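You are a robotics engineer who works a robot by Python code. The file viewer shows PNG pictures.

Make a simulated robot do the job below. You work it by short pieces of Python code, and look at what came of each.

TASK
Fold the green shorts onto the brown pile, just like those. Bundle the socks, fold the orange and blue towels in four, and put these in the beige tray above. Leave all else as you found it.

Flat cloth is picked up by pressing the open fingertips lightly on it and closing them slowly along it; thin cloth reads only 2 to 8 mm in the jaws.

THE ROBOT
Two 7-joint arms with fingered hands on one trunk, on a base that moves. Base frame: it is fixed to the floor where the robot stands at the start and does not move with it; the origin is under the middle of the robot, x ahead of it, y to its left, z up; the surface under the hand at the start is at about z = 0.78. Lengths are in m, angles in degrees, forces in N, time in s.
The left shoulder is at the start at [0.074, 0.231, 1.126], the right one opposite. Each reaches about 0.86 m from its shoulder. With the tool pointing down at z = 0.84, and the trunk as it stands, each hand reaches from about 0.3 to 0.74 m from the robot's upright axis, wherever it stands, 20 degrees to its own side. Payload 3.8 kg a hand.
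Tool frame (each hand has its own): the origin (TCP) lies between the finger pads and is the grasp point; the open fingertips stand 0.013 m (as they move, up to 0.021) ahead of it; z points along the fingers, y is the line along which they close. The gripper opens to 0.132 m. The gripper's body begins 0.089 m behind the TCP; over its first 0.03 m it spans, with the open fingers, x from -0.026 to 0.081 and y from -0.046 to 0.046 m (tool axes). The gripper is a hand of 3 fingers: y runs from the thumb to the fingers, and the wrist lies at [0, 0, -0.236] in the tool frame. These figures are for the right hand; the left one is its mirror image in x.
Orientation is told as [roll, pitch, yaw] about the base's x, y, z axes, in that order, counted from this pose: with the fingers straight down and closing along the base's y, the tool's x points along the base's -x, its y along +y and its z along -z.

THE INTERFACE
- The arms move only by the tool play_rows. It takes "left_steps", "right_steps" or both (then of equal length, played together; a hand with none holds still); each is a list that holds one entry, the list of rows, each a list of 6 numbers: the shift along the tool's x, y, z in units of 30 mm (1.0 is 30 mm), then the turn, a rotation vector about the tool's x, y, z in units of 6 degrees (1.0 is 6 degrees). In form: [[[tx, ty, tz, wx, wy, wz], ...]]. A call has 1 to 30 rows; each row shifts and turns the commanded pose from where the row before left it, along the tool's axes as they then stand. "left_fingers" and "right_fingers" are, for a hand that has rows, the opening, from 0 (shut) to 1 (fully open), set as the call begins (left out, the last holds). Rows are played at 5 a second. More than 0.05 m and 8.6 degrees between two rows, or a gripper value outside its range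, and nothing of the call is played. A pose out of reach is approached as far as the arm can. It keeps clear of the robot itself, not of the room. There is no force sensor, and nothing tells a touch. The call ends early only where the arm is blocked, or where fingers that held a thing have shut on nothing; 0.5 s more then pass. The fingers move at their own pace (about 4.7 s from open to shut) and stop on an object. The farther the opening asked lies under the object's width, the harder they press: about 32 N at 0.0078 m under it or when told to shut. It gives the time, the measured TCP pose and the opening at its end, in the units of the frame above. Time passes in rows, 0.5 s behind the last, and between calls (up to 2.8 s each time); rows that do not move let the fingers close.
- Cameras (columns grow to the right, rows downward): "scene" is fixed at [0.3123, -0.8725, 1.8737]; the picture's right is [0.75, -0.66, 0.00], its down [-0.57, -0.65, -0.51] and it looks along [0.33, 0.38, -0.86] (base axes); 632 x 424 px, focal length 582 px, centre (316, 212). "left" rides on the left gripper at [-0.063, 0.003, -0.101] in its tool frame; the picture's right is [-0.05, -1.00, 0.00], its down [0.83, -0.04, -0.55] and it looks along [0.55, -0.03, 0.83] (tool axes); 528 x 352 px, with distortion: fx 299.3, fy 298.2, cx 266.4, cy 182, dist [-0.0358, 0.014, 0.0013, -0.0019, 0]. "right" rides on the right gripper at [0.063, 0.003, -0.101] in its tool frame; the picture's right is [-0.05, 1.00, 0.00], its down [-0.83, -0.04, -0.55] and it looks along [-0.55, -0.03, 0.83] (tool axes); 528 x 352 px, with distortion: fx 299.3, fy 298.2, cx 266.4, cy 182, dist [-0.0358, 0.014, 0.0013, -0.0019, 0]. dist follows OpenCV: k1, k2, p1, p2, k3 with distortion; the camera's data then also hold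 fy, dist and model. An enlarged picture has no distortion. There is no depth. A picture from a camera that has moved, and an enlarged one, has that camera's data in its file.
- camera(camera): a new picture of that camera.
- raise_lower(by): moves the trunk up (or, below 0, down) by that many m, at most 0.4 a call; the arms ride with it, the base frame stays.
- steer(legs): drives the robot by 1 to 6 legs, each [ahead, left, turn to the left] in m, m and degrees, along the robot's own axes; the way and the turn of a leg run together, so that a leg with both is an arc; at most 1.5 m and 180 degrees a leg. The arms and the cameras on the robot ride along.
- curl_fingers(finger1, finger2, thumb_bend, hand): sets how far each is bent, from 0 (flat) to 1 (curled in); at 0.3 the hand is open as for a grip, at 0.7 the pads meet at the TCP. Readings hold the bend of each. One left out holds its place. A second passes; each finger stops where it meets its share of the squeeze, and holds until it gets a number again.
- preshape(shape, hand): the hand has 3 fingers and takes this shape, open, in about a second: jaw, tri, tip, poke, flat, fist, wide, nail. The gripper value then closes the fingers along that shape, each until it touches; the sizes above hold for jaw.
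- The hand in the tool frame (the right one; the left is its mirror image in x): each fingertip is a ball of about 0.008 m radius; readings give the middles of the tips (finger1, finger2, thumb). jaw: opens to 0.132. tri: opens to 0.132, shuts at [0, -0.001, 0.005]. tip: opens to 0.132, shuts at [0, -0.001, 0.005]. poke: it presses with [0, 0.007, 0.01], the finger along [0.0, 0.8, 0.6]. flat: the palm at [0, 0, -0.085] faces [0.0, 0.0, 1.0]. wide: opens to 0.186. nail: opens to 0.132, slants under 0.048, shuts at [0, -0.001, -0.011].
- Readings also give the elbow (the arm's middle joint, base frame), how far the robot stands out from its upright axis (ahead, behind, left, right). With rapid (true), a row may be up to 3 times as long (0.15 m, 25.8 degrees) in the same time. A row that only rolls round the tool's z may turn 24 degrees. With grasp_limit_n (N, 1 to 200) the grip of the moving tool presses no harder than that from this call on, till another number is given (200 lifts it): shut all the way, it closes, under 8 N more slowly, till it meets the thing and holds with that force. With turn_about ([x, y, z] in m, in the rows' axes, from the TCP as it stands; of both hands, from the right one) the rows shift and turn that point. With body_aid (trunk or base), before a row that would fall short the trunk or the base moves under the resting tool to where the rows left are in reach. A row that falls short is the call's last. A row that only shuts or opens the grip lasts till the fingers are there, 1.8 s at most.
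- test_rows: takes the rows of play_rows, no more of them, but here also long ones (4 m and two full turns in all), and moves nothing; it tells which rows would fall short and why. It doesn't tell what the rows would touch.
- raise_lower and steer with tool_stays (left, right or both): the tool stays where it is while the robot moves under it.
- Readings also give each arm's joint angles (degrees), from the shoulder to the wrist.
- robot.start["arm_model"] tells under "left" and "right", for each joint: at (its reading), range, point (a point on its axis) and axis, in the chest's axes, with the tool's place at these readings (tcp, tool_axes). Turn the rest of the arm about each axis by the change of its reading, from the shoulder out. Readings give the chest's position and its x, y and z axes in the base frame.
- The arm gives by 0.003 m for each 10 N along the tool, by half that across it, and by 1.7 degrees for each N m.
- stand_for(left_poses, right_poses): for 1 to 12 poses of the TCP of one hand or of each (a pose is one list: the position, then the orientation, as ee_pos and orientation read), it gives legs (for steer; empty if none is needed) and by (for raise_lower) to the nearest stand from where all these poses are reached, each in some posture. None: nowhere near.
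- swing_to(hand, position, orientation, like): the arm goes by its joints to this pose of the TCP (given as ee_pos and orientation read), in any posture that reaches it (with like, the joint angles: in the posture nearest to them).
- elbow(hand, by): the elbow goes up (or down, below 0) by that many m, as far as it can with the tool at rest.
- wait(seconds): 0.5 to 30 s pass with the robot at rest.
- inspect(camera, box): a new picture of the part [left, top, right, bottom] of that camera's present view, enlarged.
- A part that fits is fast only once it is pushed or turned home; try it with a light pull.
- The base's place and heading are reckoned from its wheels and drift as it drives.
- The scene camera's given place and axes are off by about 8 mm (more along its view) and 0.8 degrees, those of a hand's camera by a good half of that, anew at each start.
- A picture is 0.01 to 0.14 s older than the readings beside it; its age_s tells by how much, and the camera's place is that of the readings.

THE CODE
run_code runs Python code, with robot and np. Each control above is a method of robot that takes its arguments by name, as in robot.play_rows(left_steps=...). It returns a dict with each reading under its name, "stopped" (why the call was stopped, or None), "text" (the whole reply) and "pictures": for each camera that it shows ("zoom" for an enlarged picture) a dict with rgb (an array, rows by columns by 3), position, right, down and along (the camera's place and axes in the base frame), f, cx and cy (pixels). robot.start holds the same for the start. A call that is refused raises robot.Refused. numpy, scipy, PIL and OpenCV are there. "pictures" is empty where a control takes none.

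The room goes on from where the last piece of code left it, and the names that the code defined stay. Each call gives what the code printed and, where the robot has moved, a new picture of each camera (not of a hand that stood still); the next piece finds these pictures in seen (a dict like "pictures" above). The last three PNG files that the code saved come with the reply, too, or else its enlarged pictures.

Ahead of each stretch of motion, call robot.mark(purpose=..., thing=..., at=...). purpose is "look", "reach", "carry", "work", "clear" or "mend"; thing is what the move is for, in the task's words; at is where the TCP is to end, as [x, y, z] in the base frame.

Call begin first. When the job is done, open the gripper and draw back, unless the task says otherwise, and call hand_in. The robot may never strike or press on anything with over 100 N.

Request:
begin()

```text
The code runs in /workdir/runs/start0.
time_s: 0.0
left_ee_pos: [0.3677, -0.042, 1.2138]
left_orientation: [0.0, 0.0, -0.3]
left_opening: 0.1319
left_shape: jaw
left_bend: [0.3, 0.3, 0.3]
left_fingertips: [[-0.0118, 0.0735, 0.0057], [0.0122, 0.0743, 0.0051], [-0.0001, -0.0753, 0.0037]]
left_joint angles: [157.5, 38.9, -80.2, 79.0, -46.0, 104.1, -9.8]
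left_elbow: [0.299, 0.2341, 1.3579]
right_ee_pos: [0.2975, -0.3846, 1.2938]
right_orientation: [0.2, 0.0, 0.1]
right_opening: 0.1319
right_shape: jaw
right_bend: [0.3, 0.3, 0.3]
right_fingertips: [[0.0118, 0.0736, 0.0055], [-0.012, 0.0738, 0.005], [-0.0001, -0.0753, 0.0042]]
right_joint angles: [169.3, 10.9, 85.4, 88.2, 35.4, 115.2, 8.0]
right_elbow: [0.244, -0.1308, 1.3827]
trunk travel left (down, up): [-0.402, 0.08]
robot x, y, heading: [0.0004, 0.0029, 0.1]
stands out: [0.46, 0.28, 0.3, 0.47]
chest position: [0.0329, -0.0, 1.1025]
chest axes: [[0.9164, 0.0, -0.4003], [0.0, 1.0, 0.0], [0.4003, 0.0, 0.9164]]
at 0 s; pictures: scene, right, left
```

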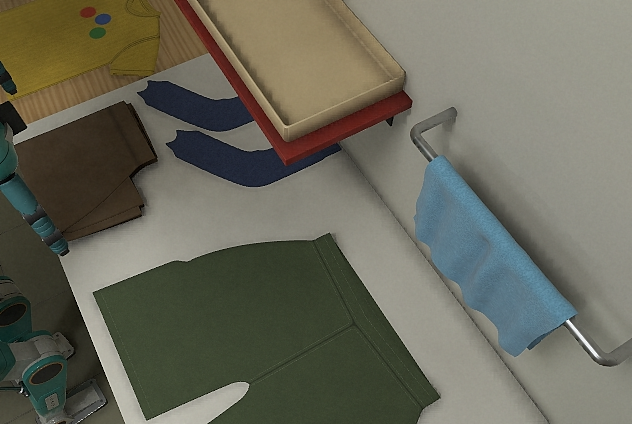

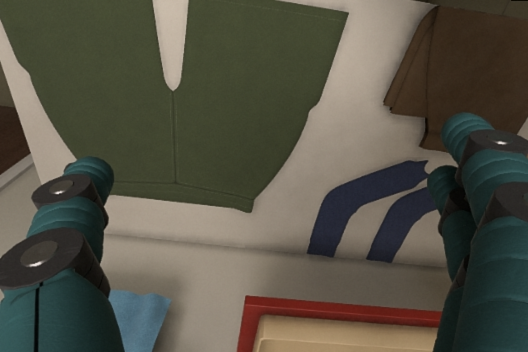

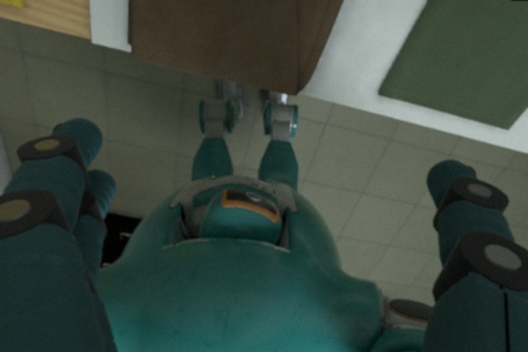

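```python
import numpy as np, cv2, json
from PIL import Image
s=robot.start
for k,v in s.items():
    if k not in('pictures','text'): print(k, v)
for k,p in s['pictures'].items():
    print(k,{a:b for a,b in p.items() if a!='rgb'})
for k,p in s['pictures'].items():
    Image.fromarray(p['rgb']).resize((p['rgb'].shape[1]*2,p['rgb'].shape[0]*2),Image.LANCZOS).save(f'{k}0.png')
```

```text
stopped None
time_s 0.0
left_ee_pos [0.3677, -0.042, 1.2138]
left_orientation [0.0, 0.0, -0.3]
left_opening 0.1319
left_shape jaw
left_bend [0.3, 0.3, 0.3]
left_fingertips [[-0.0118, 0.0735, 0.0057], [0.0122, 0.0743, 0.0051], [-0.0001, -0.0753, 0.0037]]
left_joint angles [157.5, 38.9, -80.2, 79.0, -46.0, 104.1, -9.8]
left_elbow [0.299, 0.2341, 1.3579]
right_ee_pos [0.2975, -0.3846, 1.2938]
right_orientation [0.2, 0.0, 0.1]
right_opening 0.1319
right_shape jaw
right_bend [0.3, 0.3, 0.3]
right_fingertips [[0.0118, 0.0736, 0.0055], [-0.012, 0.0738, 0.005], [-0.0001, -0.0753, 0.0042]]
right_joint angles [169.3, 10.9, 85.4, 88.2, 35.4, 115.2, 8.0]
right_elbow [0.244, -0.1308, 1.3827]
trunk travel left (down, up) [-0.402, 0.08]
robot x, y, heading [0.0004, 0.0029, 0.1]
stands out [0.46, 0.28, 0.3, 0.47]
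chest position [0.0329, -0.0, 1.1025]
chest axes [[0.9164, 0.0, -0.4003], [0.0, 1.0, 0.0], [0.4003, 0.0, 0.9164]]
arm_model {'left': {'at': [157.47, 38.88, -80.19, 79.03, -45.95, 104.14, -9.84], 'range': [[-66.0, 170.0], [-23.0, 147.0], [-147.0, 147.0], [2.0, 144.0], [-164.0, 164.0], [-115.0, 115.0], [-172.0, 172.0]], 'point': [[0.02, 0.1739, 0.0], [0.0278, 0.2313, 0.0375], [0.0623, 0.2409, 0.1274], [0.1421, 0.234, 0.3404], [0.1573, 0.1514, 0.3942], [0.1675, -0.0421, 0.4524], [0.1895, -0.0421, 0.4021]], 'axis': [[0.0, -0.9553, -0.2955], [-0.9237, -0.1132, 0.3661], [-0.3561, -0.0995, -0.9292], [0.9343, -0.0569, -0.3519], [-0.0502, 0.9563, -0.288], [0.9033, 0.1665, 0.3955], [-0.401, -0.0006, 0.9161]], 'slides': [False, False, False, False, False, False, False], 'tcp': [0.2622, -0.042, 0.2359], 'tool_axes': [[-0.9161, 0.0045, -0.401], [0.0039, 1.0, 0.0024], [0.401, 0.0006, -0.9161]]}, 'right': {'at': [169.32, 10.88, 85.42, 88.19, 35.41, 115.21, 7.99], 'range': [[-66.0, 170.0], [-23.0, 147.0], [-147.0, 147.0], [2.0, 144.0], [-164.0, 164.0], [-115.0, 115.0], [-172.0, 172.0]], 'point': [[0.02, -0.1739, 0.0], [0.0238, -0.231, 0.0386], [0.0416, -0.1929, 0.1257], [0.0814, -0.131, 0.3411], [0.0819, -0.204, 0.4091], [0.0714, -0.3856, 0.4977], [0.0933, -0.3854, 0.4473]], 'axis': [[0.0, -0.9553, 0.2955], [0.9827, -0.0547, -0.177], [0.1842, 0.3936, 0.9006], [0.9812, -0.1279, -0.1447], [-0.0524, -0.8975, 0.4379], [0.9074, 0.1403, 0.3961], [0.3995, 0.004, -0.9167]], 'slides': [False, False, False, False, False, False, False], 'tcp': [0.1658, -0.3847, 0.281], 'tool_axes': [[-0.9167, -0.0014, -0.3996], [-0.0029, 1.0, 0.0031], [0.3995, 0.004, -0.9167]]}}
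scene {'position': array([ 0.3123, -0.8725,  1.8737]), 'right': array([ 0.7499, -0.6616,  0.    ]), 'down': array([-0.5707, -0.6469, -0.5058]), 'along': array([ 0.3346,  0.3793, -0.8627]), 'f': 582.5, 'cx': 316.0, 'cy': 212.0, 'age_s': 0.066}
right {'position': array([ 0.2343, -0.3813,  1.3941]), 'right': array([0.0511, 0.9987, 0.0036]), 'down': array([ 0.8309, -0.0446,  0.5546]), 'along': array([ 0.5541, -0.0253, -0.8321]), 'f': 299.3, 'cx': 266.4, 'cy': 182.0, 'fy': 298.2, 'dist': array([-0.0358,  0.014 ,  0.0013, -0.0019,  0.    ]), 'model': 'radial', 'age_s': 0.025}
left {'position': array([ 0.4303, -0.0393,  1.3144]), 'right': array([ 4.670e-02, -9.989e-01, -2.000e-04]), 'down': array([-0.8314, -0.039 ,  0.5544]), 'along': array([-0.5538, -0.0257, -0.8323]), 'f': 299.3, 'cx': 266.4, 'cy': 182.0, 'fy': 298.2, 'dist': array([-0.0358,  0.014 ,  0.0013, -0.0019,  0.    ]), 'model': 'radial', 'age_s': 0.029}
at 0 s; pictures: scene0.png, right0.png, left0.png
```

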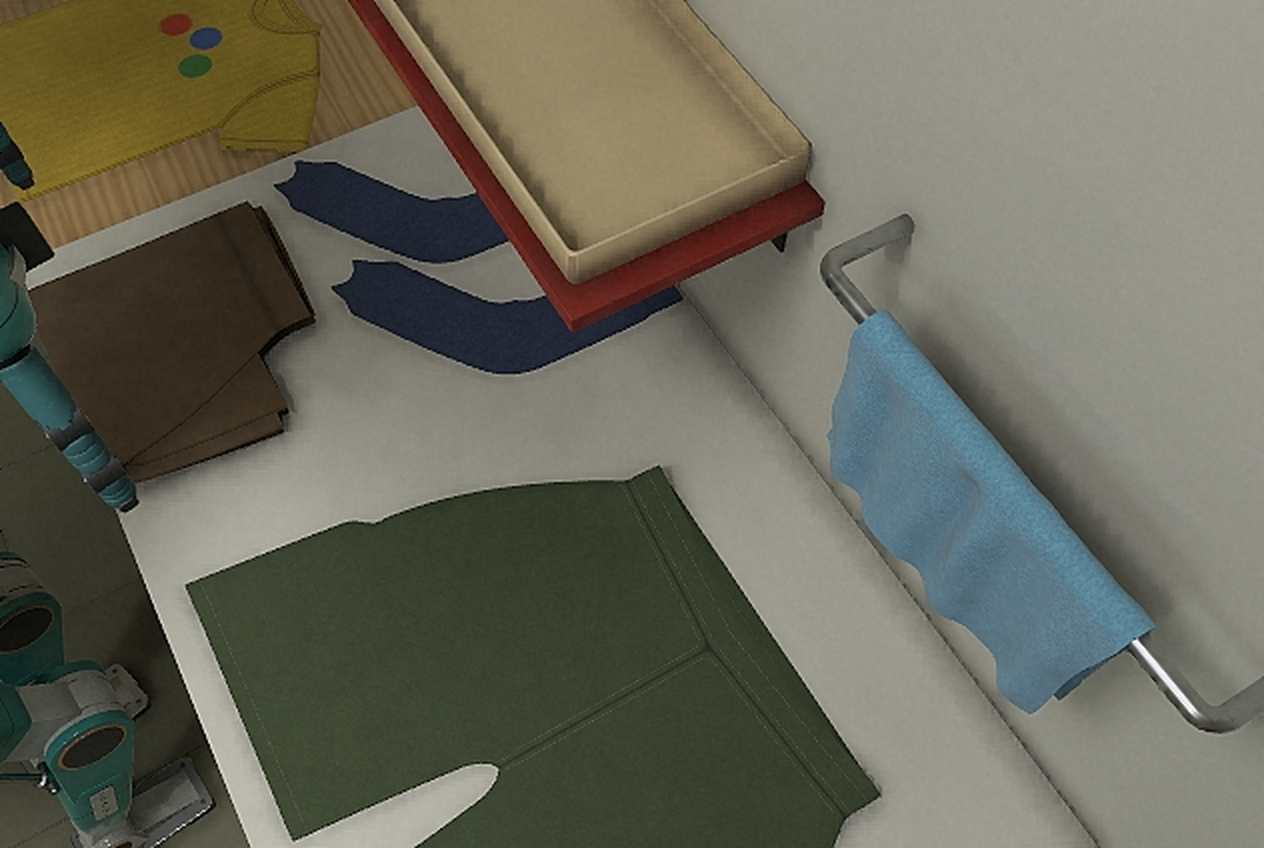

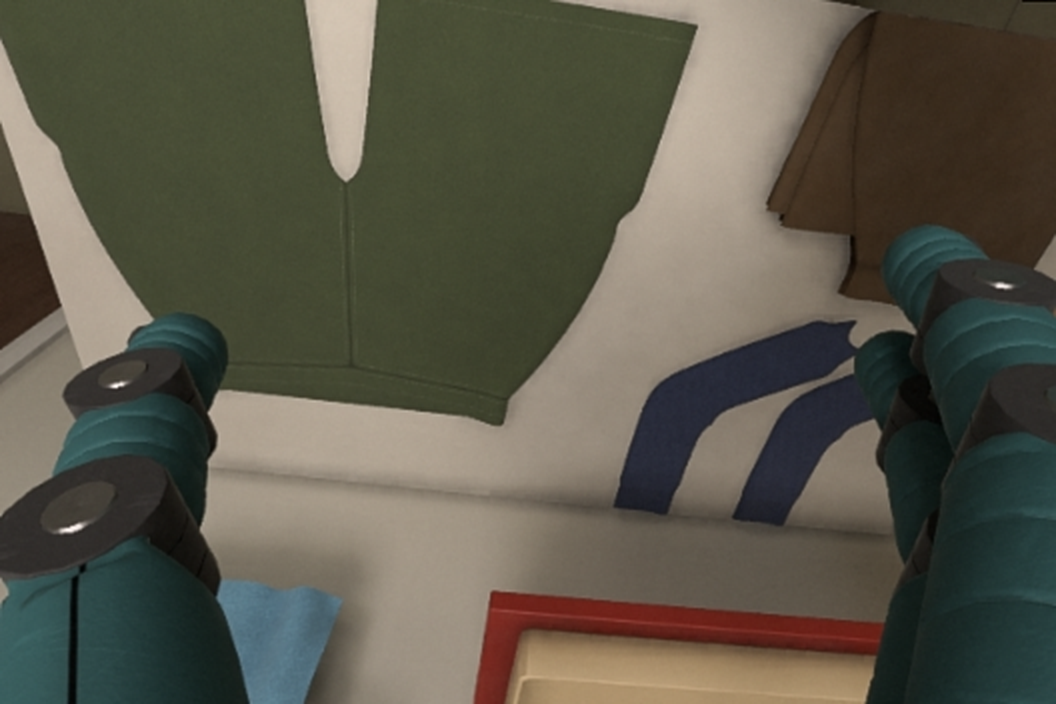

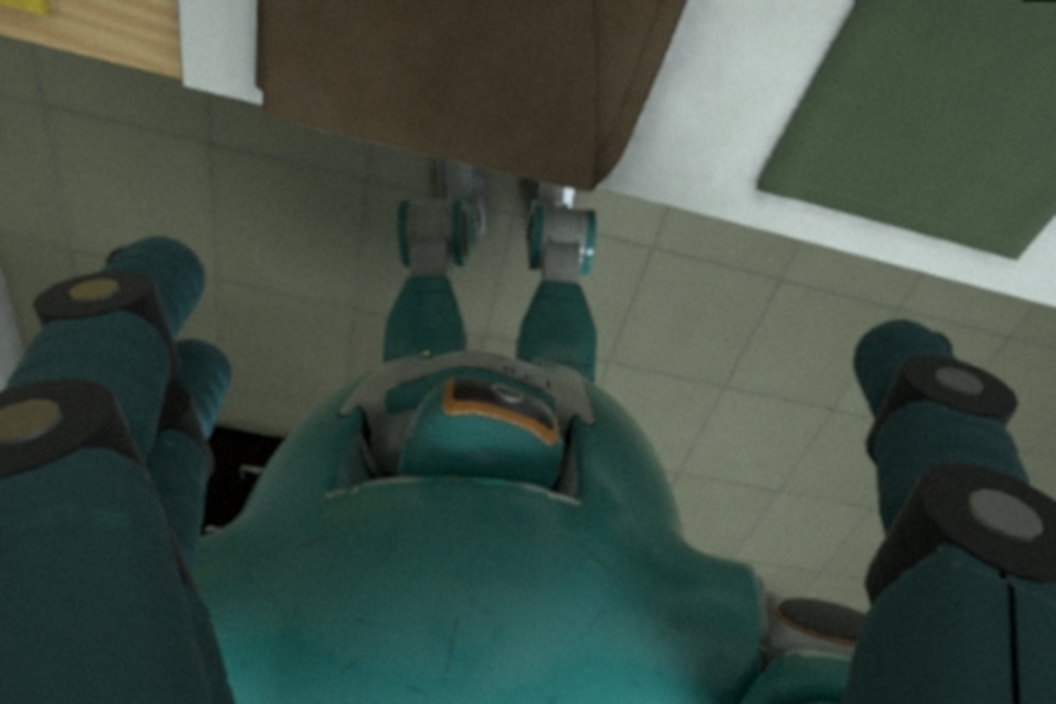

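```python
from scipy.spatial.transform import Rotation as Rot
def ray(p,u,v):
    fy=p.get('fy',p['f'])
    if 'dist' in p and p['dist'] is not None:
        K=np.array([[p['f'],0,p['cx']],[0,fy,p['cy']],[0,0,1.]])
        x,y=cv2.undistortPoints(np.array([[[u,v]]],float),K,np.array(p['dist'],float))[0,0]
    else: x,y=(u-p['cx'])/p['f'],(v-p['cy'])/fy
    d=np.array(p['along'])+x*np.array(p['right'])+y*np.array(p['down'])
    return np.array(p['position']),d/np.linalg.norm(d)
def onz(p,u,v,z=0.78):
    o,d=ray(p,u,v); return o+d*(z-o[2])/d[2]
def proj(p,P):
    P=np.asarray(P,float); q=P-np.array(p['position'])
    Z=q@np.array(p['along']); x=q@np.array(p['right'])/Z; y=q@np.array(p['down'])/Z
    if 'dist' in p and p['dist'] is not None:
        k1,k2,p1,p2,k3=p['dist']; r2=x*x+y*y; rad=1+k1*r2+k2*r2*r2+k3*r2**3
        x,y=x*rad+2*p1*x*y+p2*(r2+2*x*x), y*rad+p1*(r2+2*y*y)+2*p2*x*y
    u=p['cx']+p['f']*x; v=p['cy']+p.get('fy',p['f'])*y
    u=np.where(Z>0,u,-1e4)
    return np.stack([u,v],-1)
def tri(obs):
    A=np.zeros((3,3));b=np.zeros(3);rs=[]
    for p,u,v in obs:
        o,d=ray(p,u,v);M=np.eye(3)-np.outer(d,d);A+=M;b+=M@o;rs.append((o,d))
    X=np.linalg.solve(A,b)
    return X,[float(np.linalg.norm(np.cross(X-o,d))) for o,d in rs]
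def ortho(p,z=0.78,xr=(0.1,1.0),yr=(-0.9,0.5),res=0.00125,grid=0.1,gain=1.0):
    # up = +x, left = +y
    xs=np.arange(xr[1],xr[0],-res); ys=np.arange(yr[1],yr[0],-res)
    X,Y=np.meshgrid(xs,ys,indexing='ij')
    uv=proj(p,np.stack([X,Y,np.full_like(X,z)],-1)).astype(np.float32)
    im=cv2.remap(p['rgb'],uv[...,0],uv[...,1],cv2.INTER_CUBIC)
    im=np.clip(im.astype(float)*gain,0,255).astype(np.uint8)
    if grid:
        ov=im.copy()
        for x in np.arange(np.ceil(xr[0]/grid)*grid,xr[1],grid):
            r=int(round((xr[1]-x)/res)); cv2.line(ov,(0,r),(im.shape[1],r),(255,255,0),1); cv2.putText(im,f'{x:.2f}',(2,r-2),0,0.4,(255,255,0),1); cv2.putText(ov,f'{x:.2f}',(2,r-2),0,0.4,(255,255,0),1)
        for y in np.arange(np.ceil(yr[0]/grid)*grid,yr[1],grid):
            c=int(round((yr[1]-y)/res)); cv2.line(ov,(c,0),(c,im.shape[0]),(255,255,0),1); cv2.putText(im,f'{y:.2f}',(c+2,12),0,0.4,(255,255,0),1); cv2.putText(ov,f'{y:.2f}',(c+2,12),0,0.4,(255,255,0),1)
        im=cv2.addWeighted(im,0.7,ov,0.3,0)
    return im
def save(im,n): Image.fromarray(im).save(n+'.png')
P0=s['pictures']
for k in P0: save(ortho(P0[k],gain=1.4),'o_'+k)
```

```text
at 0 s; pictures: o_scene.png, o_right.png, o_left.png
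```

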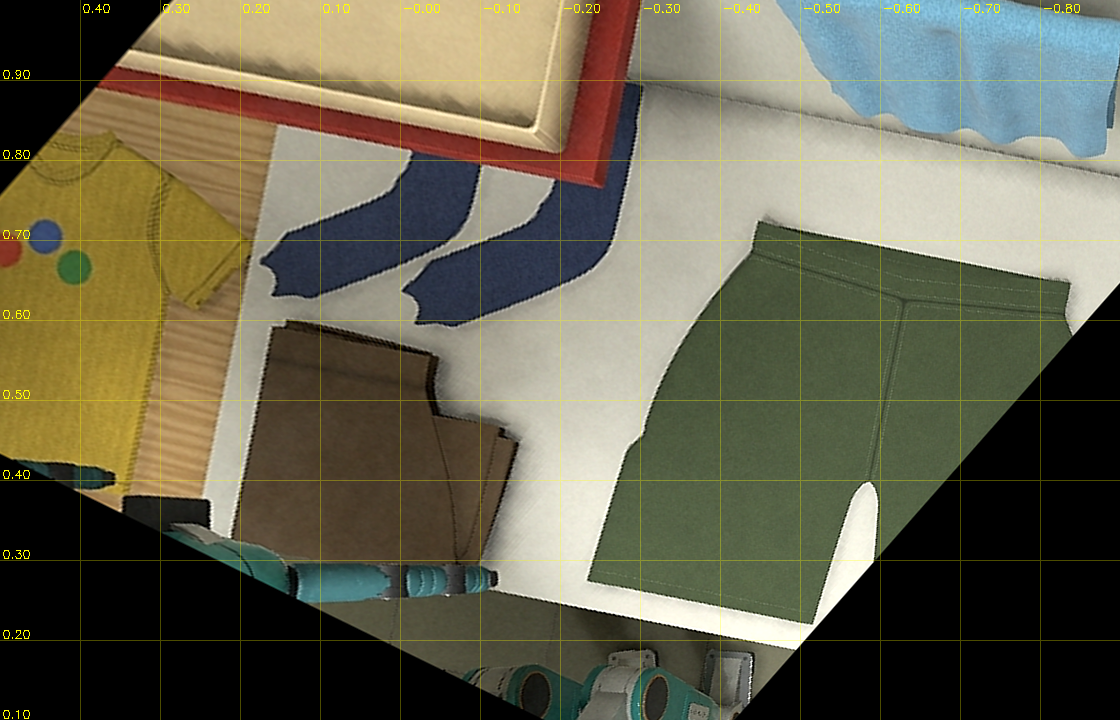

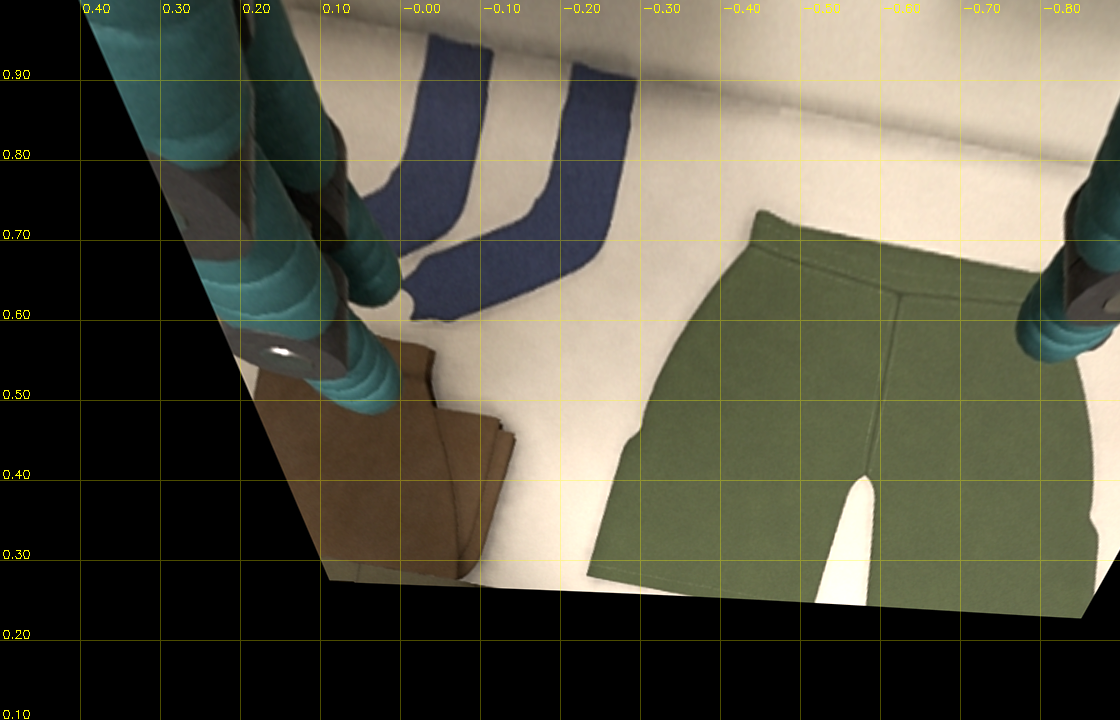

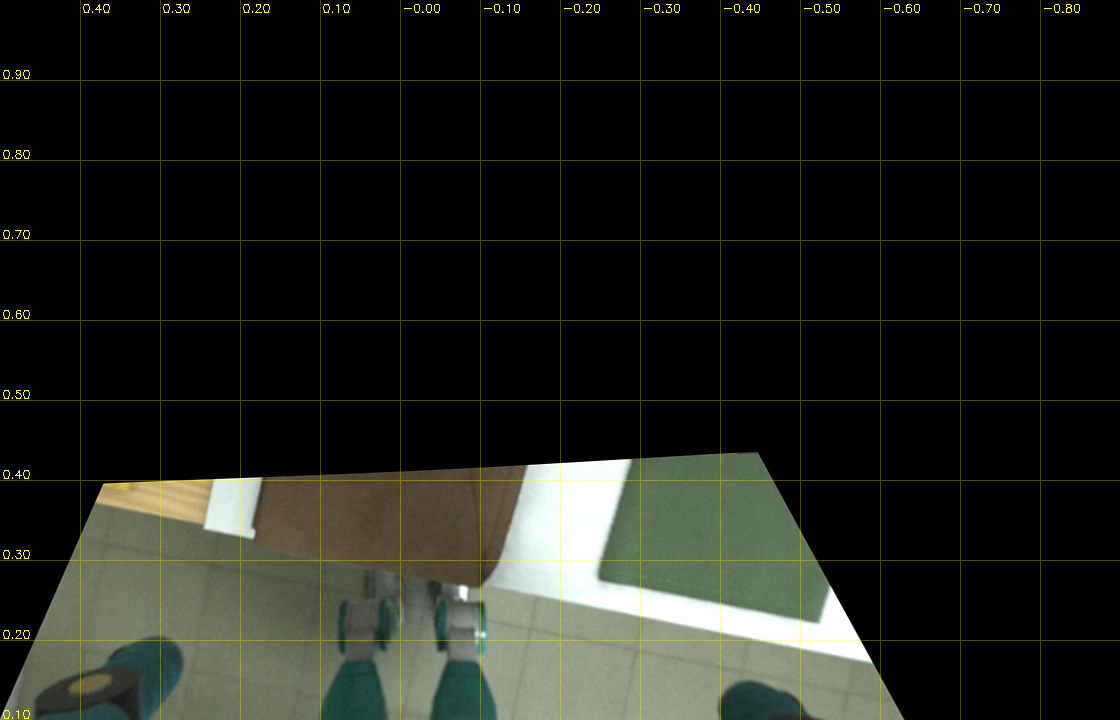

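```python
a=robot.inspect(camera='scene',box=[0,80,190,260])['pictures']['zoom']
b=robot.inspect(camera='right',box=[360,0,528,160])['pictures']['zoom']
c=robot.inspect(camera='left',box=[80,0,380,120])['pictures']['zoom']
def g(im,gam=0.6): return (255*(im/255.)**gam).astype(np.uint8)
save(g(a['rgb']),'a');save(g(b['rgb']),'b');save(g(c['rgb']),'c')
print(a['rgb'].shape,b['rgb'].shape,c['rgb'].shape)
Z0=dict(a=a,b=b,c=c)
```

```text
(424, 632, 3) (354, 528, 3) (354, 528, 3)
at 0 s; pictures: a.png, b.png, c.png
```

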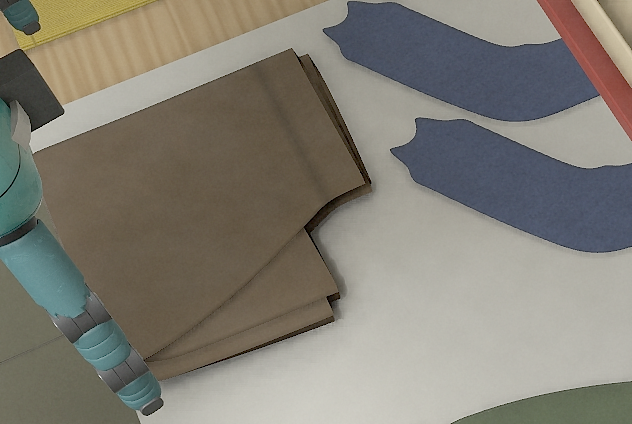

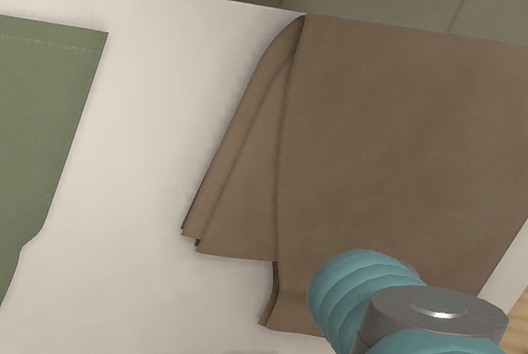

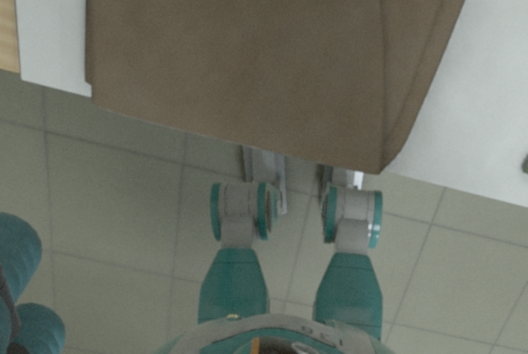

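```python
a=robot.inspect(camera='right',box=[0,60,160,260])['pictures']['zoom']
b=robot.inspect(camera='left',box=[0,120,200,300])['pictures']['zoom']
c=robot.inspect(camera='scene',box=[390,90,632,400])['pictures']['zoom']
save(g(a['rgb']),'a');save(g(b['rgb']),'b');save(g(c['rgb']),'c')
Z0['rail']=c
S,Rr,L=P0['scene'],P0['right'],P0['left']
print('hem corner',tri([(S,93,292),(Rr,348.5,13),(L,379,94)]))
print('hem corner S,R',tri([(S,93,292),(Rr,348.5,13)]))
print('hem corner L,R',tri([(L,379,94),(Rr,348.5,13)]))
print('crotch',tri([(S,249,385),(Rr,173,90.5)]))
print('waist mid',tri([(S,354,324),(Rr,176,183)]))
print('waist corner',tri([(S,330,233),(Rr,251,212.5)]))
print('shelf corner top',tri([(S,286,159),(Rr,245,298)]))
print('sock toe',tri([(S,166,143.5),(Rr,425,168)]))
```

```text
hem corner (array([ 0.27956018, -0.2413668 ,  0.79772423]), [0.004221649970863099, 0.004858806808529825, 0.0025318236791424384])
hem corner S,R (array([ 0.27915602, -0.23343346,  0.78031187]), [0.0032720118787715534, 0.003272011878771569])
hem corner L,R (array([ 0.28184932, -0.23937212,  0.80560069]), [0.0018061576657543276, 0.0018061576657544887])
crotch (array([ 0.40329785, -0.58402662,  0.7715295 ]), [0.005501125089031795, 0.005501125089031716])
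waist mid (array([ 0.63084008, -0.62698682,  0.77570277]), [0.005942918950879067, 0.005942918950879061])
waist corner (array([ 0.72709641, -0.44813351,  0.78614672]), [0.005851501871417446, 0.005851501871417465])
shelf corner top (array([ 0.63603817, -0.43304449,  1.11213541]), [0.0009259695385159396, 0.0009259695385158344])
sock toe (array([ 0.58727791, -0.04980564,  0.82800375]), [0.006768423575341167, 0.006768423575341022])
at 0 s; pictures: a.png, b.png, c.png
```

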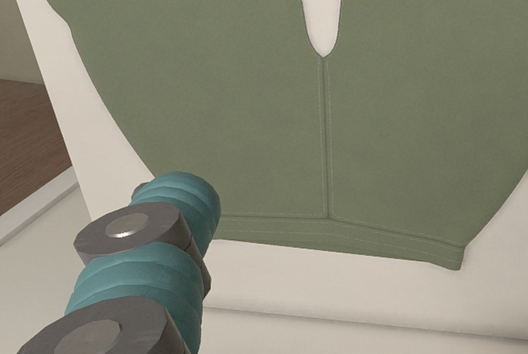

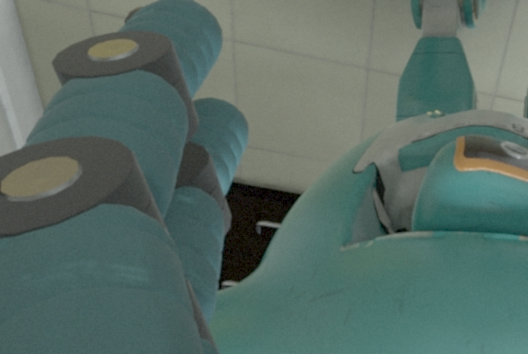

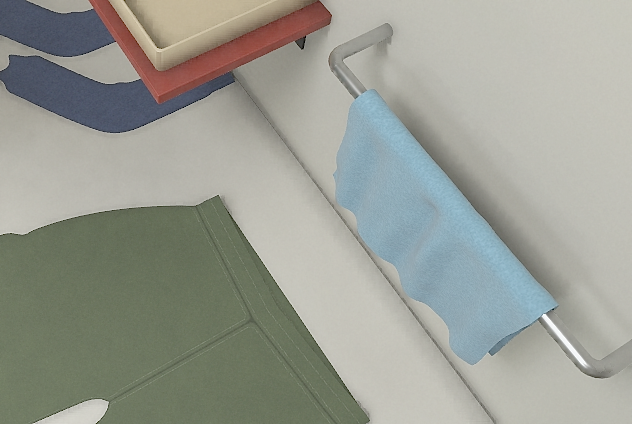

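```python
# table edge direction
e1=onz(S,62,262);e2=onz(S,124,422);print(e1,e2,np.degrees(np.arctan2(e1[0]-e2[0],e1[1]-e2[1])))
w1=onz(S,342,146);w2=onz(S,549,423);print(w1,w2,np.degrees(np.arctan2(w1[0]-w2[0],w1[1]-w2[1])))
l1=onz(L,92,43);l2=onz(L,527,153);print(l1,l2,np.degrees(np.arctan2(l1[0]-l2[0],l1[1]-l2[1])))
r1=onz(Rr,108,234);r2=onz(Rr,445,267);print(r1,r2,np.degrees(np.arctan2(r2[0]-r1[0],r2[1]-r1[1])))
TH=np.radians(-11.0)
A_=np.array([np.cos(TH),np.sin(TH),0]);B_=np.array([-np.sin(TH),np.cos(TH),0])
def T(P): P=np.asarray(P,float); return np.stack([P@A_,P@B_,P[...,2]],-1)
def W(a,b,z): return a*A_+b*B_+np.array([0,0,z])
np.set_printoptions(precision=3,suppress=True)
for n,P in dict(e1=e1,e2=e2,w1=w1,w2=w2,l1=l1,l2=l2,r1=r1,r2=r2).items(): print(n,T(P))
def ona(p,u,v,a):
    o,d=ray(p,u,v); return o+d*(a-o@A_)/(d@A_)
def onb(p,u,v,b):
    o,d=ray(p,u,v); return o+d*(b-o@B_)/(d@B_)
aw=0.935
print('rail mount',T(ona(S,452,113,aw)))
zr=T(ona(S,452,113,aw))[2]
print('rail bend',T(onz(S,412,131,zr)),T(onz(S,604,362,zr)),'towel ends',T(onz(S,438,159,zr)),T(onz(S,570,320,zr)))
print('shelf',T([0.636,-0.433,1.112]),T(onz(S,412,101,1.112)),T(onz(S,175,0,1.112)))
print('towel corner',tri([(S,415,222),(Rr,171,300)]), T(tri([(S,415,222),(Rr,171,300)])[0]))
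def orthoT(p,z=0.78,ar=(0.2,1.0),br=(-0.9,0.5),res=0.00125,grid=0.1,gam=0.7):
    xs=np.arange(ar[1],ar[0],-res); ys=np.arange(br[1],br[0],-res)
    X,Y=np.meshgrid(xs,ys,indexing='ij')
    Pw=X[...,None]*A_+Y[...,None]*B_+np.array([0,0,z])
    uv=proj(p,Pw).astype(np.float32)
    im=g(cv2.remap(p['rgb'],uv[...,0],uv[...,1],cv2.INTER_CUBIC),gam)
    if grid:
        ov=im.copy()
        for x in np.arange(np.ceil(ar[0]/grid-1e-6)*grid,ar[1],grid):
            r=int(round((ar[1]-x)/res)); cv2.line(ov,(0,r),(im.shape[1],r),(255,255,0),1)
            for I in(im,ov): cv2.putText(I,f'{x:.2f}',(2,r-2),0,0.4,(255,0,0),1)
        for y in np.arange(np.ceil(br[0]/grid-1e-6)*grid,br[1],grid):
            c=int(round((br[1]-y)/res)); cv2.line(ov,(c,0),(c,im.shape[0]),(255,255,0),1)
            for I in(im,ov): cv2.putText(I,f'{y:.2f}',(c+2,12),0,0.4,(255,0,0),1)
        im=cv2.addWeighted(im,0.7,ov,0.3,0)
    return im
for k in P0: save(orthoT(P0[k]),'o_'+k)
```

```text
[ 0.26235095 -0.13348572  0.78      ] [ 0.18846828 -0.49139173  0.78      ] 11.663752120225345
[ 0.89994316 -0.29798677  0.78      ] [ 0.75968014 -0.9976348   0.78      ] 11.336183925251504
[0.33886726 0.24501804 0.78      ] [ 0.1725705  -0.58914747  0.78      ] 11.274505828014714
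[ 0.79480876 -0.85219934  0.78      ] [0.99073611 0.13914509 0.78      ] 11.179746867541786
e1 [ 0.283 -0.081  0.78 ]
e2 [ 0.279 -0.446  0.78 ]
w1 [ 0.94  -0.121  0.78 ]
w2 [ 0.936 -0.834  0.78 ]
l1 [0.286 0.305 0.78 ]
l2 [ 0.282 -0.545  0.78 ]
r1 [ 0.943 -0.685  0.78 ]
r2 [0.946 0.326 0.78 ]
rail mount [ 0.935 -0.411  1.199]
rail bend [ 0.864 -0.408  1.199] [ 0.86  -0.801  1.199] towel ends [ 0.867 -0.468  1.199] [ 0.862 -0.742  1.199]
shelf [ 0.707 -0.304  1.112] [ 0.952 -0.305  1.112] [0.705 0.134 1.112]
towel corner (array([ 0.769, -0.612,  1.009]), [0.008672888963949089, 0.008672888963948968]) [ 0.871 -0.454  1.009]
at 0 s; pictures: o_scene.png, o_right.png, o_left.png
```

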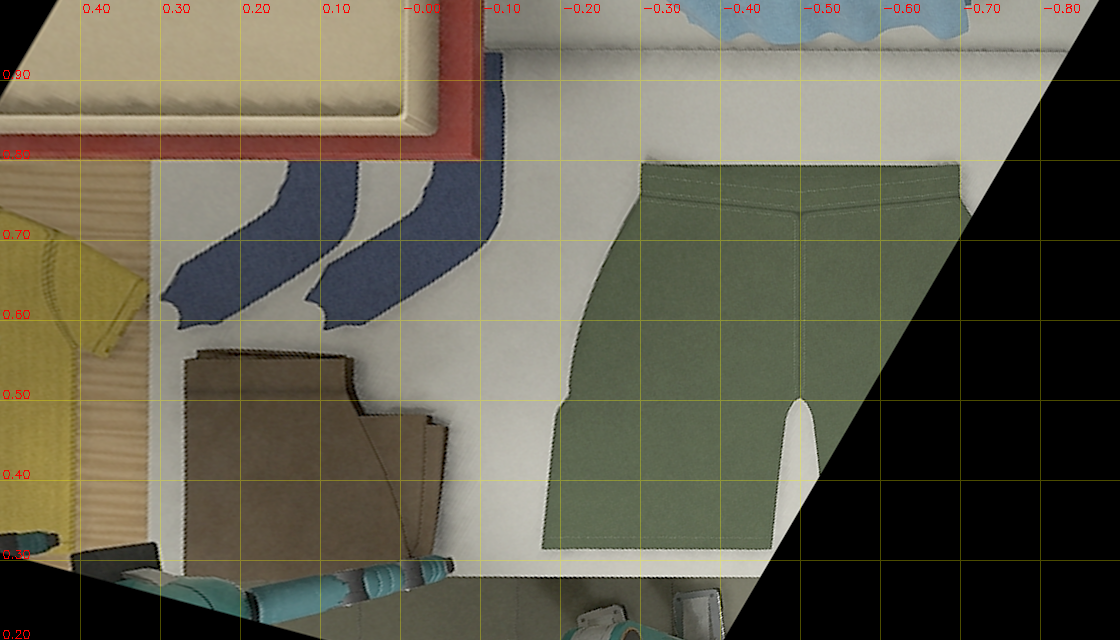

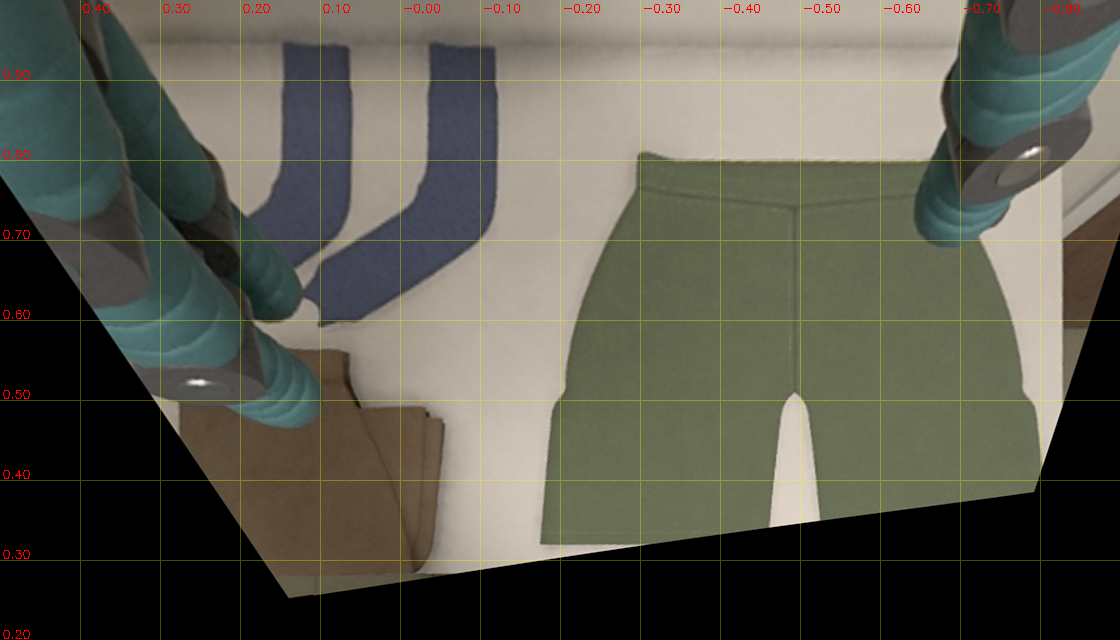

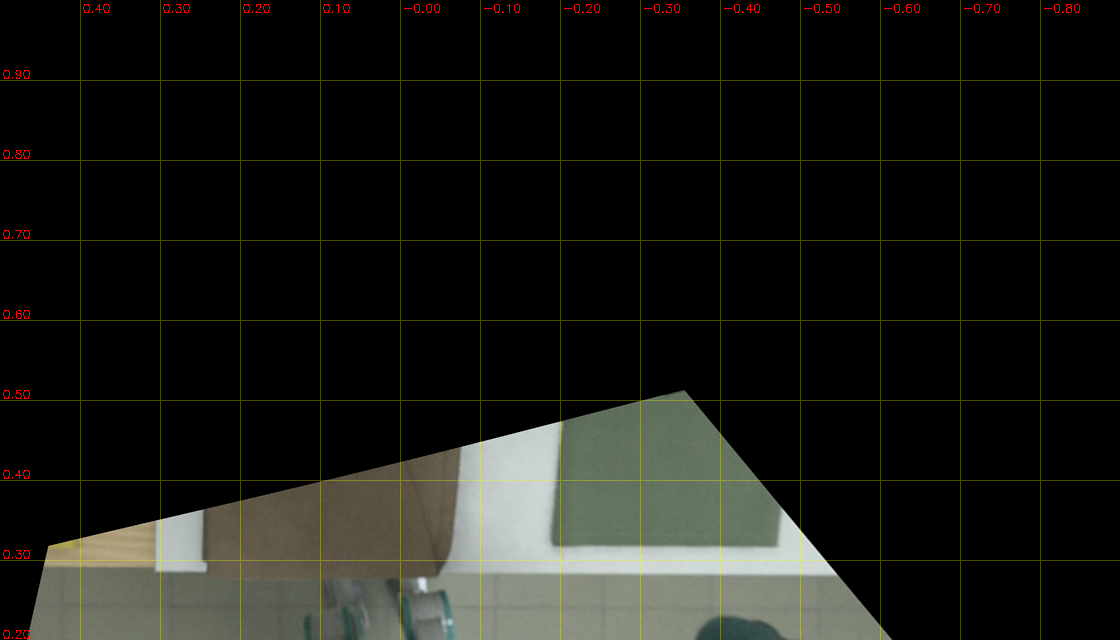

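```python
from scipy.optimize import least_squares
from scipy.spatial.transform import Slerp
AM=s['arm_model']
R0=np.diag([-1.,1,-1])
def RO(o): return Rot.from_euler('xyz',o,degrees=True).as_matrix()@R0
def OR(R): return Rot.from_matrix(R@R0.T).as_euler('xyz',degrees=True)
def rv(v): return Rot.from_rotvec(v).as_matrix()
def fk(h,q):
    m=AM[h]; R=np.eye(3); t=np.zeros(3); pts=[]
    for i in range(7):
        p=np.array(m['point'][i]); ax=np.array(m['axis'][i]); ax=ax/np.linalg.norm(ax)
        pts.append(R@p+t)
        Ri=rv(ax*np.radians(q[i]-m['at'][i])); ti=p-Ri@p
        t=R@ti+t; R=R@Ri
    Rt=np.array(m['tool_axes']).T
    return R@np.array(m['tcp'])+t, R@Rt, np.array(pts)
CH_p=np.array(s['chest position']);CH_R=np.array(s['chest axes']).T
for h in('left','right'):
    p,R,pts=fk(h,s[h+'_joint angles'])
    print(h,CH_R@p+CH_p,OR(CH_R@R),'\n',pts@CH_R.T+CH_p)
    print(np.linalg.norm(pts[3]-pts[1]),np.linalg.norm(pts[5]-pts[3]))
def Rz(d): return rv([0,0,np.radians(d)])
RT=Rz(-11)
def Rtool(yaw,lean_a=0,lean_b=0):
    # yaw in table frame; fingers point toward +a by lean_a, toward +b by lean_b
    return RT@rv([np.radians(lean_b),0,0])@rv([0,-np.radians(lean_a),0])@Rz(yaw)@R0
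def ik(h,P,R,base=(0,0,0),q0=None,chp=None,chR=None,w=0.002):
    # base: x,y,heading in base frame
    chp=CH_p if chp is None else chp; chR=CH_R if chR is None else chR
    Rb=Rz(base[2]); cR=Rb@chR; cp=Rb@chp+np.array([base[0],base[1],0])
    Pl=cR.T@(P-cp); Rl=cR.T@R
    rg=np.array(AM[h]['range']); mid=rg.mean(1); half=(rg[:,1]-rg[:,0])/2
    q0=np.array(q0 if q0 is not None else mid,float)
    def f(q):
        p,Rq,_=fk(h,q)
        return np.r_[(p-Pl)*10,Rot.from_matrix(Rq@Rl.T).as_rotvec()*2,w*((q-mid)/half)**3*5,w*(q-q0)/90]
    r=least_squares(f,np.clip(q0,rg[:,0]+1,rg[:,1]-1),bounds=(rg[:,0],rg[:,1]),x_scale=50,max_nfev=60)
    p,Rq,pts=fk(h,r.x)
    return r.x,np.linalg.norm(p-Pl),np.degrees(np.linalg.norm(Rot.from_matrix(Rq@Rl.T).as_rotvec())),pts@cR.T+cp
print(Rtool(0,30,0)[:,2],Rtool(0,0,30)[:,2])
r=robot.test_rows(left_steps=[[[0,0,5,0,0,0],[0,0,5,0,0,0],[-15,0,0,0,0,0]]]);print(r['text'])
```

```text
left [ 0.368 -0.042  1.214] [-0.028 -0.127 -0.173] 
 [[ 0.051  0.174  1.094]
 [ 0.073  0.231  1.126]
 [ 0.141  0.241  1.194]
 [ 0.299  0.234  1.358]
 [ 0.335  0.152  1.401]
 [ 0.367 -0.042  1.45 ]
 [ 0.368 -0.042  1.395]]
0.32375946391128835 0.2990323952374663
right [ 0.297 -0.385  1.294] [0.23  0.063 0.03 ] 
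 [[ 0.051 -0.174  1.094]
 [ 0.07  -0.231  1.128]
 [ 0.121 -0.193  1.201]
 [ 0.244 -0.131  1.382]
 [ 0.272 -0.204  1.445]
 [ 0.298 -0.386  1.53 ]
 [ 0.297 -0.386  1.475]]
0.32376536316580756 0.2990730996799247
[ 0.491 -0.095 -0.866] [ 0.095  0.491 -0.866]
left hand would fall short: row 3 (row 3: the arm is stretched; short by 0.182 m and 0.0 degrees; no clear posture reaches the last pose from here; it does with the base 0.3 m ahead and 0.0 to the left; with body_aid the robot looks for a place from which the rows are in reach)
left fingertips at the last pose, as now bent (base frame): [[0.83, 0.03, 0.909], [0.806, 0.03, 0.909], [0.818, -0.119, 0.91]]
at 0 s; pictures: scene
```

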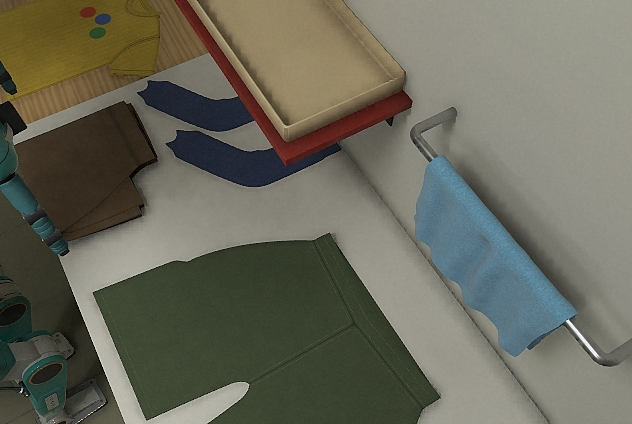

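```python
def stand(a,b,hd): p=W(a,b,0); return (p[0],p[1],hd-11)
QN={'left':[40,40,-30,70,0,60,0],'right':[40,40,30,70,0,60,0]}
def chk(h,abz,yaw,la,lb,st,q0=None):
    best=None
    for q in ([q0] if q0 is not None else [QN[h],[120,50,-80 if h=='left' else 80,70,-30 if h=='left' else 30,80,0]]):
        r=ik(h,W(*abz),Rtool(yaw,la,lb),stand(*st),q)
        if best is None or r[1]+r[2]*0.003<best[1]+best[2]*0.003-1e-3: best=r
    q,e,ea,pts=best
    print(h,abz,yaw,la,lb,st,'q',np.round(q),'err %.3f %.1f'%(e,ea),'elb',T(pts[3]),'wr',T(pts[5]))
    return q
for st in [(0.06,-0.45,20),(0.06,-0.45,28),(0.08,-0.45,25)]:
    chk('right',(0.76,-0.318,0.795),90,0,10,st)
    chk('left',(0.355,-0.195,0.795),90,0,0,st)
    chk('left',(0.38,-0.30,0.96),90,0,10,st)
for st in [(0.06,-0.97,44),(0.04,-1.0,44),(0.06,-1.0,50)]:
    chk('right',(0.74,-0.67,0.81),90,10,35,st)
    chk('right',(0.74,-0.61,0.9),90,10,20,st)
    chk('left',(0.38,-0.79,0.81),90,0,35,st)
```

```text
right (0.76, -0.318, 0.795) 90 0 10 (0.06, -0.45, 20) q [105.  24. -78.  21. -79.  76.  37.] err 0.000 0.0 elb [ 0.511 -0.52   1.069] wr [ 0.76  -0.359  1.028]
left (0.355, -0.195, 0.795) 90 0 0 (0.06, -0.45, 20) q [ 101.   64.  -87.  131. -100.   75.   71.] err 0.000 0.0 elb [0.235 0.067 1.113] wr [ 0.355 -0.195  1.031]
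left (0.38, -0.3, 0.96) 90 0 10 (0.06, -0.45, 20) q [135.  44. -86. 120. -71.  86.  82.] err 0.000 0.0 elb [ 0.309 -0.057  1.253] wr [ 0.38  -0.341  1.193]
right (0.76, -0.318, 0.795) 90 0 10 (0.06, -0.45, 28) q [ 98.  46. -73.  50. -86.  74.  52.] err 0.000 0.0 elb [ 0.558 -0.576  1.068] wr [ 0.76  -0.359  1.028]
left (0.355, -0.195, 0.795) 90 0 0 (0.06, -0.45, 28) q [106.  54. -90. 124. -97.  74.  66.] err 0.000 0.0 elb [0.213 0.054 1.117] wr [ 0.355 -0.195  1.031]
left (0.38, -0.3, 0.96) 90 0 10 (0.06, -0.45, 28) q [136.  36. -86. 113. -71.  86.  75.] err 0.000 0.0 elb [ 0.278 -0.066  1.253] wr [ 0.38  -0.341  1.193]
right (0.76, -0.318, 0.795) 90 0 10 (0.08, -0.45, 25) q [ 97.  42. -68.  52. -91.  77.  55.] err 0.000 0.0 elb [ 0.568 -0.586  1.058] wr [ 0.76  -0.359  1.028]
left (0.355, -0.195, 0.795) 90 0 0 (0.08, -0.45, 25) q [ 104.   59.  -89.  131. -100.   75.   71.] err 0.000 0.0 elb [0.233 0.065 1.114] wr [ 0.355 -0.195  1.031]
left (0.38, -0.3, 0.96) 90 0 10 (0.08, -0.45, 25) q [136.  40. -85. 120. -71.  86.  81.] err 0.000 0.0 elb [ 0.306 -0.058  1.255] wr [ 0.38  -0.341  1.193]
right (0.74, -0.67, 0.81) 90 10 35 (0.06, -0.97, 44) q [  68.   55.  -34.   78. -114.   60.   75.] err 0.000 0.0 elb [ 0.58  -1.077  0.979] wr [ 0.699 -0.804  1.001]
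right (0.74, -0.61, 0.9) 90 10 20 (0.06, -0.97, 44) q [ 101.   49.  -61.   56. -101.   73.   74.] err 0.000 0.0 elb [ 0.58  -0.963  1.096] wr [ 0.699 -0.69   1.119]
left (0.38, -0.79, 0.81) 90 0 35 (0.06, -0.97, 44) q [ 133.   -2. -104.   92.  -88.   89.   74.] err 0.000 0.0 elb [ 0.271 -0.7    1.166] wr [ 0.38  -0.925  1.004]
right (0.74, -0.67, 0.81) 90 10 35 (0.04, -1.0, 44) q [  77.   53.  -43.   67. -108.   56.   71.] err 0.000 0.0 elb [ 0.564 -1.071  1.002] wr [ 0.699 -0.804  1.001]
right (0.74, -0.61, 0.9) 90 10 20 (0.04, -1.0, 44) q [108.  40. -71.  34. -91.  69.  63.] err 0.000 0.0 elb [ 0.532 -0.937  1.113] wr [ 0.699 -0.69   1.119]
left (0.38, -0.79, 0.81) 90 0 35 (0.04, -1.0, 44) q [ 132.    1. -105.   89.  -90.   88.   69.] err 0.000 0.0 elb [ 0.248 -0.711  1.164] wr [ 0.38  -0.925  1.004]
right (0.74, -0.67, 0.81) 90 10 35 (0.06, -1.0, 50) q [  66.   62.  -37.   80. -111.   56.   79.] err 0.000 0.0 elb [ 0.598 -1.085  0.999] wr [ 0.699 -0.804  1.001]
right (0.74, -0.61, 0.9) 90 10 20 (0.06, -1.0, 50) q [102.  55. -68.  57. -96.  70.  77.] err 0.000 0.0 elb [ 0.591 -0.968  1.11 ] wr [ 0.699 -0.69   1.119]
left (0.38, -0.79, 0.81) 90 0 35 (0.06, -1.0, 50) q [ 133.   -3. -103.   90.  -91.   89.   68.] err 0.000 0.0 elb [ 0.243 -0.712  1.163] wr [ 0.38  -0.925  1.004]
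at 0 s; pictures: none, as the robot has not moved
```

```python
save(orthoT(L,z=0,ar=(-1.2,0.8),br=(-1.8,1.2),res=0.003,grid=0.2),'a')
save(orthoT(Rr,z=0,ar=(0,1.4),br=(-2.2,0.6),res=0.003,grid=0.2),'b')
```

```text
at 0 s; pictures: a.png, b.png
```

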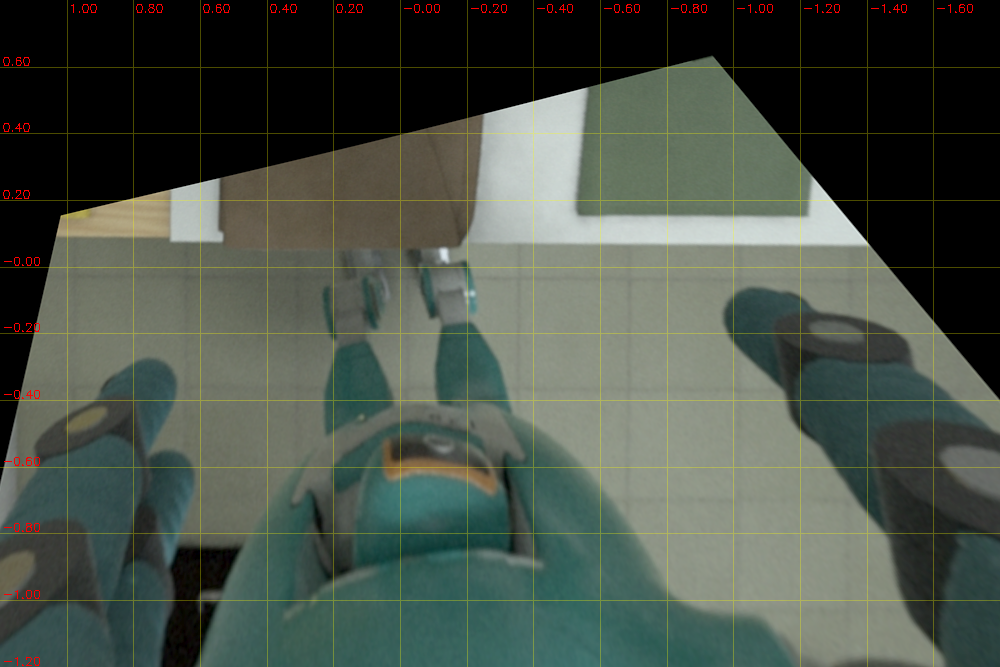

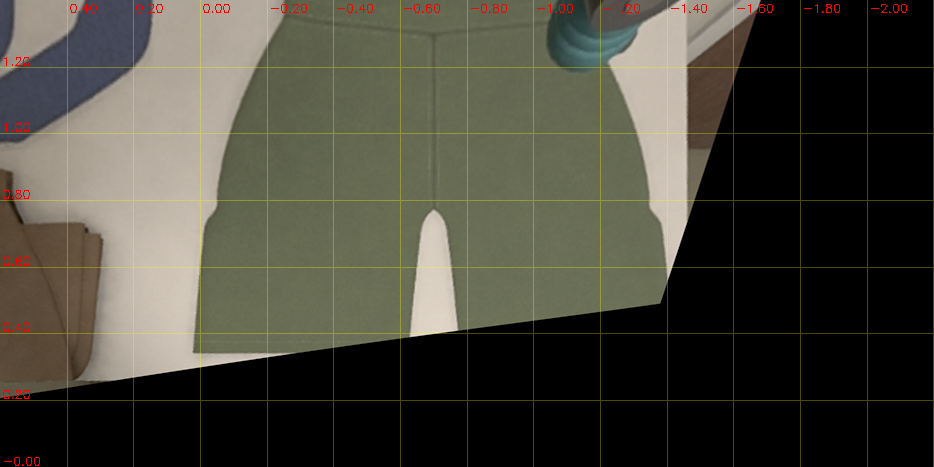

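```python
ST={'r':s}
CMD={}
def meas(h,r=None):
    r=r or ST['r']; return np.array(r[h+'_ee_pos'],float),RO(r[h+'_orientation'])
def sync(hs=('left','right')):
    for h in hs: CMD[h]=meas(h)
sync()
def baseT(r=None):
    r=r or ST['r']; x,y,hd=r['robot x, y, heading']; t=T([x,y,0]); return np.array([t[0],t[1],hd+11])
def show(r=None):
    r=r or ST['r']
    print('t',r['time_s'],'stopped',r['stopped'],'base',baseT(r),'chest',r.get('chest position'))
    for h in('left','right'):
        p,R=meas(h,r); d=(p-CMD[h][0])
        print(' ',h,'tcp',np.round(T(p),4).tolist(),'dev mm',np.round(T(d)*1000,1).tolist(),'ang %.1f'%np.degrees(np.linalg.norm(Rot.from_matrix(R@CMD[h][1].T).as_rotvec())),'z',np.round(T(R[:,2]),2).tolist(),'y',np.round(T(R[:,1]),2).tolist(),'open',r[h+'_opening'],'bend',r[h+'_bend'],'\n     tips',r[h+'_fingertips'],'q',r[h+'_joint angles'],'elb',T(r[h+'_elbow']))
def leg_to(a,b,hd,frm=None):
    x,y,h0=frm if frm is not None else ST['r']['robot x, y, heading']
    tx,ty,h1=stand(a,b,hd); d=Rz(-h0)@np.array([tx-x,ty-y,0]); th=np.radians(h1-h0)
    if abs(th)<1e-4: v=d[:2]
    else:
        V=np.array([[np.sin(th)/th,-(1-np.cos(th))/th],[(1-np.cos(th))/th,np.sin(th)/th]]); v=np.linalg.solve(V,d[:2])
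    return [float(v[0]),float(v[1]),float(h1-h0)]
def drive(*pts,**kw):
    legs=[];frm=None
    for p in pts:
        legs.append(leg_to(*p,frm=frm)); frm=stand(*p)
    r=robot.steer(legs=legs,**kw); ST['r']=r; sync(); print(legs); show(); return r
def mark(purpose,thing,abz): robot.mark(purpose=purpose,thing=thing,at=[float(x) for x in W(*abz)])
mark('reach','green shorts',(0.76,-0.318,0.795))
r=drive((0.06,-0.47,27))
print(r['text'])
```

```text
[[-0.0978064369534329, -0.4681597958208971, 15.9]]
t 4.6 stopped None base [ 0.058 -0.472 27.   ] chest [-0.0021, -0.4607, 1.1028]
  left tcp [0.403, -0.3377, 1.2136] dev mm [0.0, 0.0, 0.0] ang 0.0 z [0.0, 0.0, -1.0] y [-0.45, 0.89, 0.0] open 0.1319 bend [0.3, 0.3, 0.3] 
     tips [[-0.0118, 0.0735, 0.0057], [0.0122, 0.0743, 0.0051], [-0.0001, -0.0753, 0.0037]] q [157.5, 38.9, -80.2, 79.0, -46.0, 104.1, -9.8] elb [ 0.217 -0.124  1.358]
  right tcp [0.4962, -0.6748, 1.2938] dev mm [0.0, 0.0, 0.0] ang 0.0 z [-0.0, 0.0, -1.0] y [-0.46, 0.89, 0.0] open 0.1319 bend [0.3, 0.3, 0.3] 
     tips [[0.0118, 0.0736, 0.0055], [-0.012, 0.0738, 0.005], [-0.0001, -0.0753, 0.0042]] q [169.3, 10.9, 85.4, 88.2, 35.4, 115.2, 8.0] elb [ 0.333 -0.474  1.383]
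time_s: 4.6
left_ee_pos: [0.3312, -0.4084, 1.2136]
left_orientation: [0.0, 0.0, 15.8]
left_opening: 0.1319
left_shape: jaw
left_bend: [0.3, 0.3, 0.3]
left_fingertips: [[-0.0118, 0.0735, 0.0057], [0.0122, 0.0743, 0.0051], [-0.0001, -0.0753, 0.0037]]
left_joint angles: [157.5, 38.9, -80.2, 79.0, -46.0, 104.1, -9.8]
left_elbow: [0.189, -0.1631, 1.3581]
right_ee_pos: [0.3583, -0.7571, 1.2938]
right_orientation: [0.2, 0.1, 16.1]
right_opening: 0.1319
right_shape: jaw
right_bend: [0.3, 0.3, 0.3]
right_fingertips: [[0.0118, 0.0736, 0.0055], [-0.012, 0.0738, 0.005], [-0.0001, -0.0753, 0.0042]]
right_joint angles: [169.3, 10.9, 85.4, 88.2, 35.4, 115.2, 8.0]
right_elbow: [0.2369, -0.529, 1.3829]
trunk travel left (down, up): [-0.402, 0.08]
robot x, y, heading: [-0.0335, -0.4742, 16.0]
stands out: [0.46, 0.28, 0.3, 0.47]
chest position: [-0.0021, -0.4607, 1.1028]
chest axes: [[0.8805, 0.2533, -0.4007], [-0.2766, 0.961, -0.0003], [0.385, 0.1111, 0.9162]]
at 5 s; pictures: scene, right, left
```

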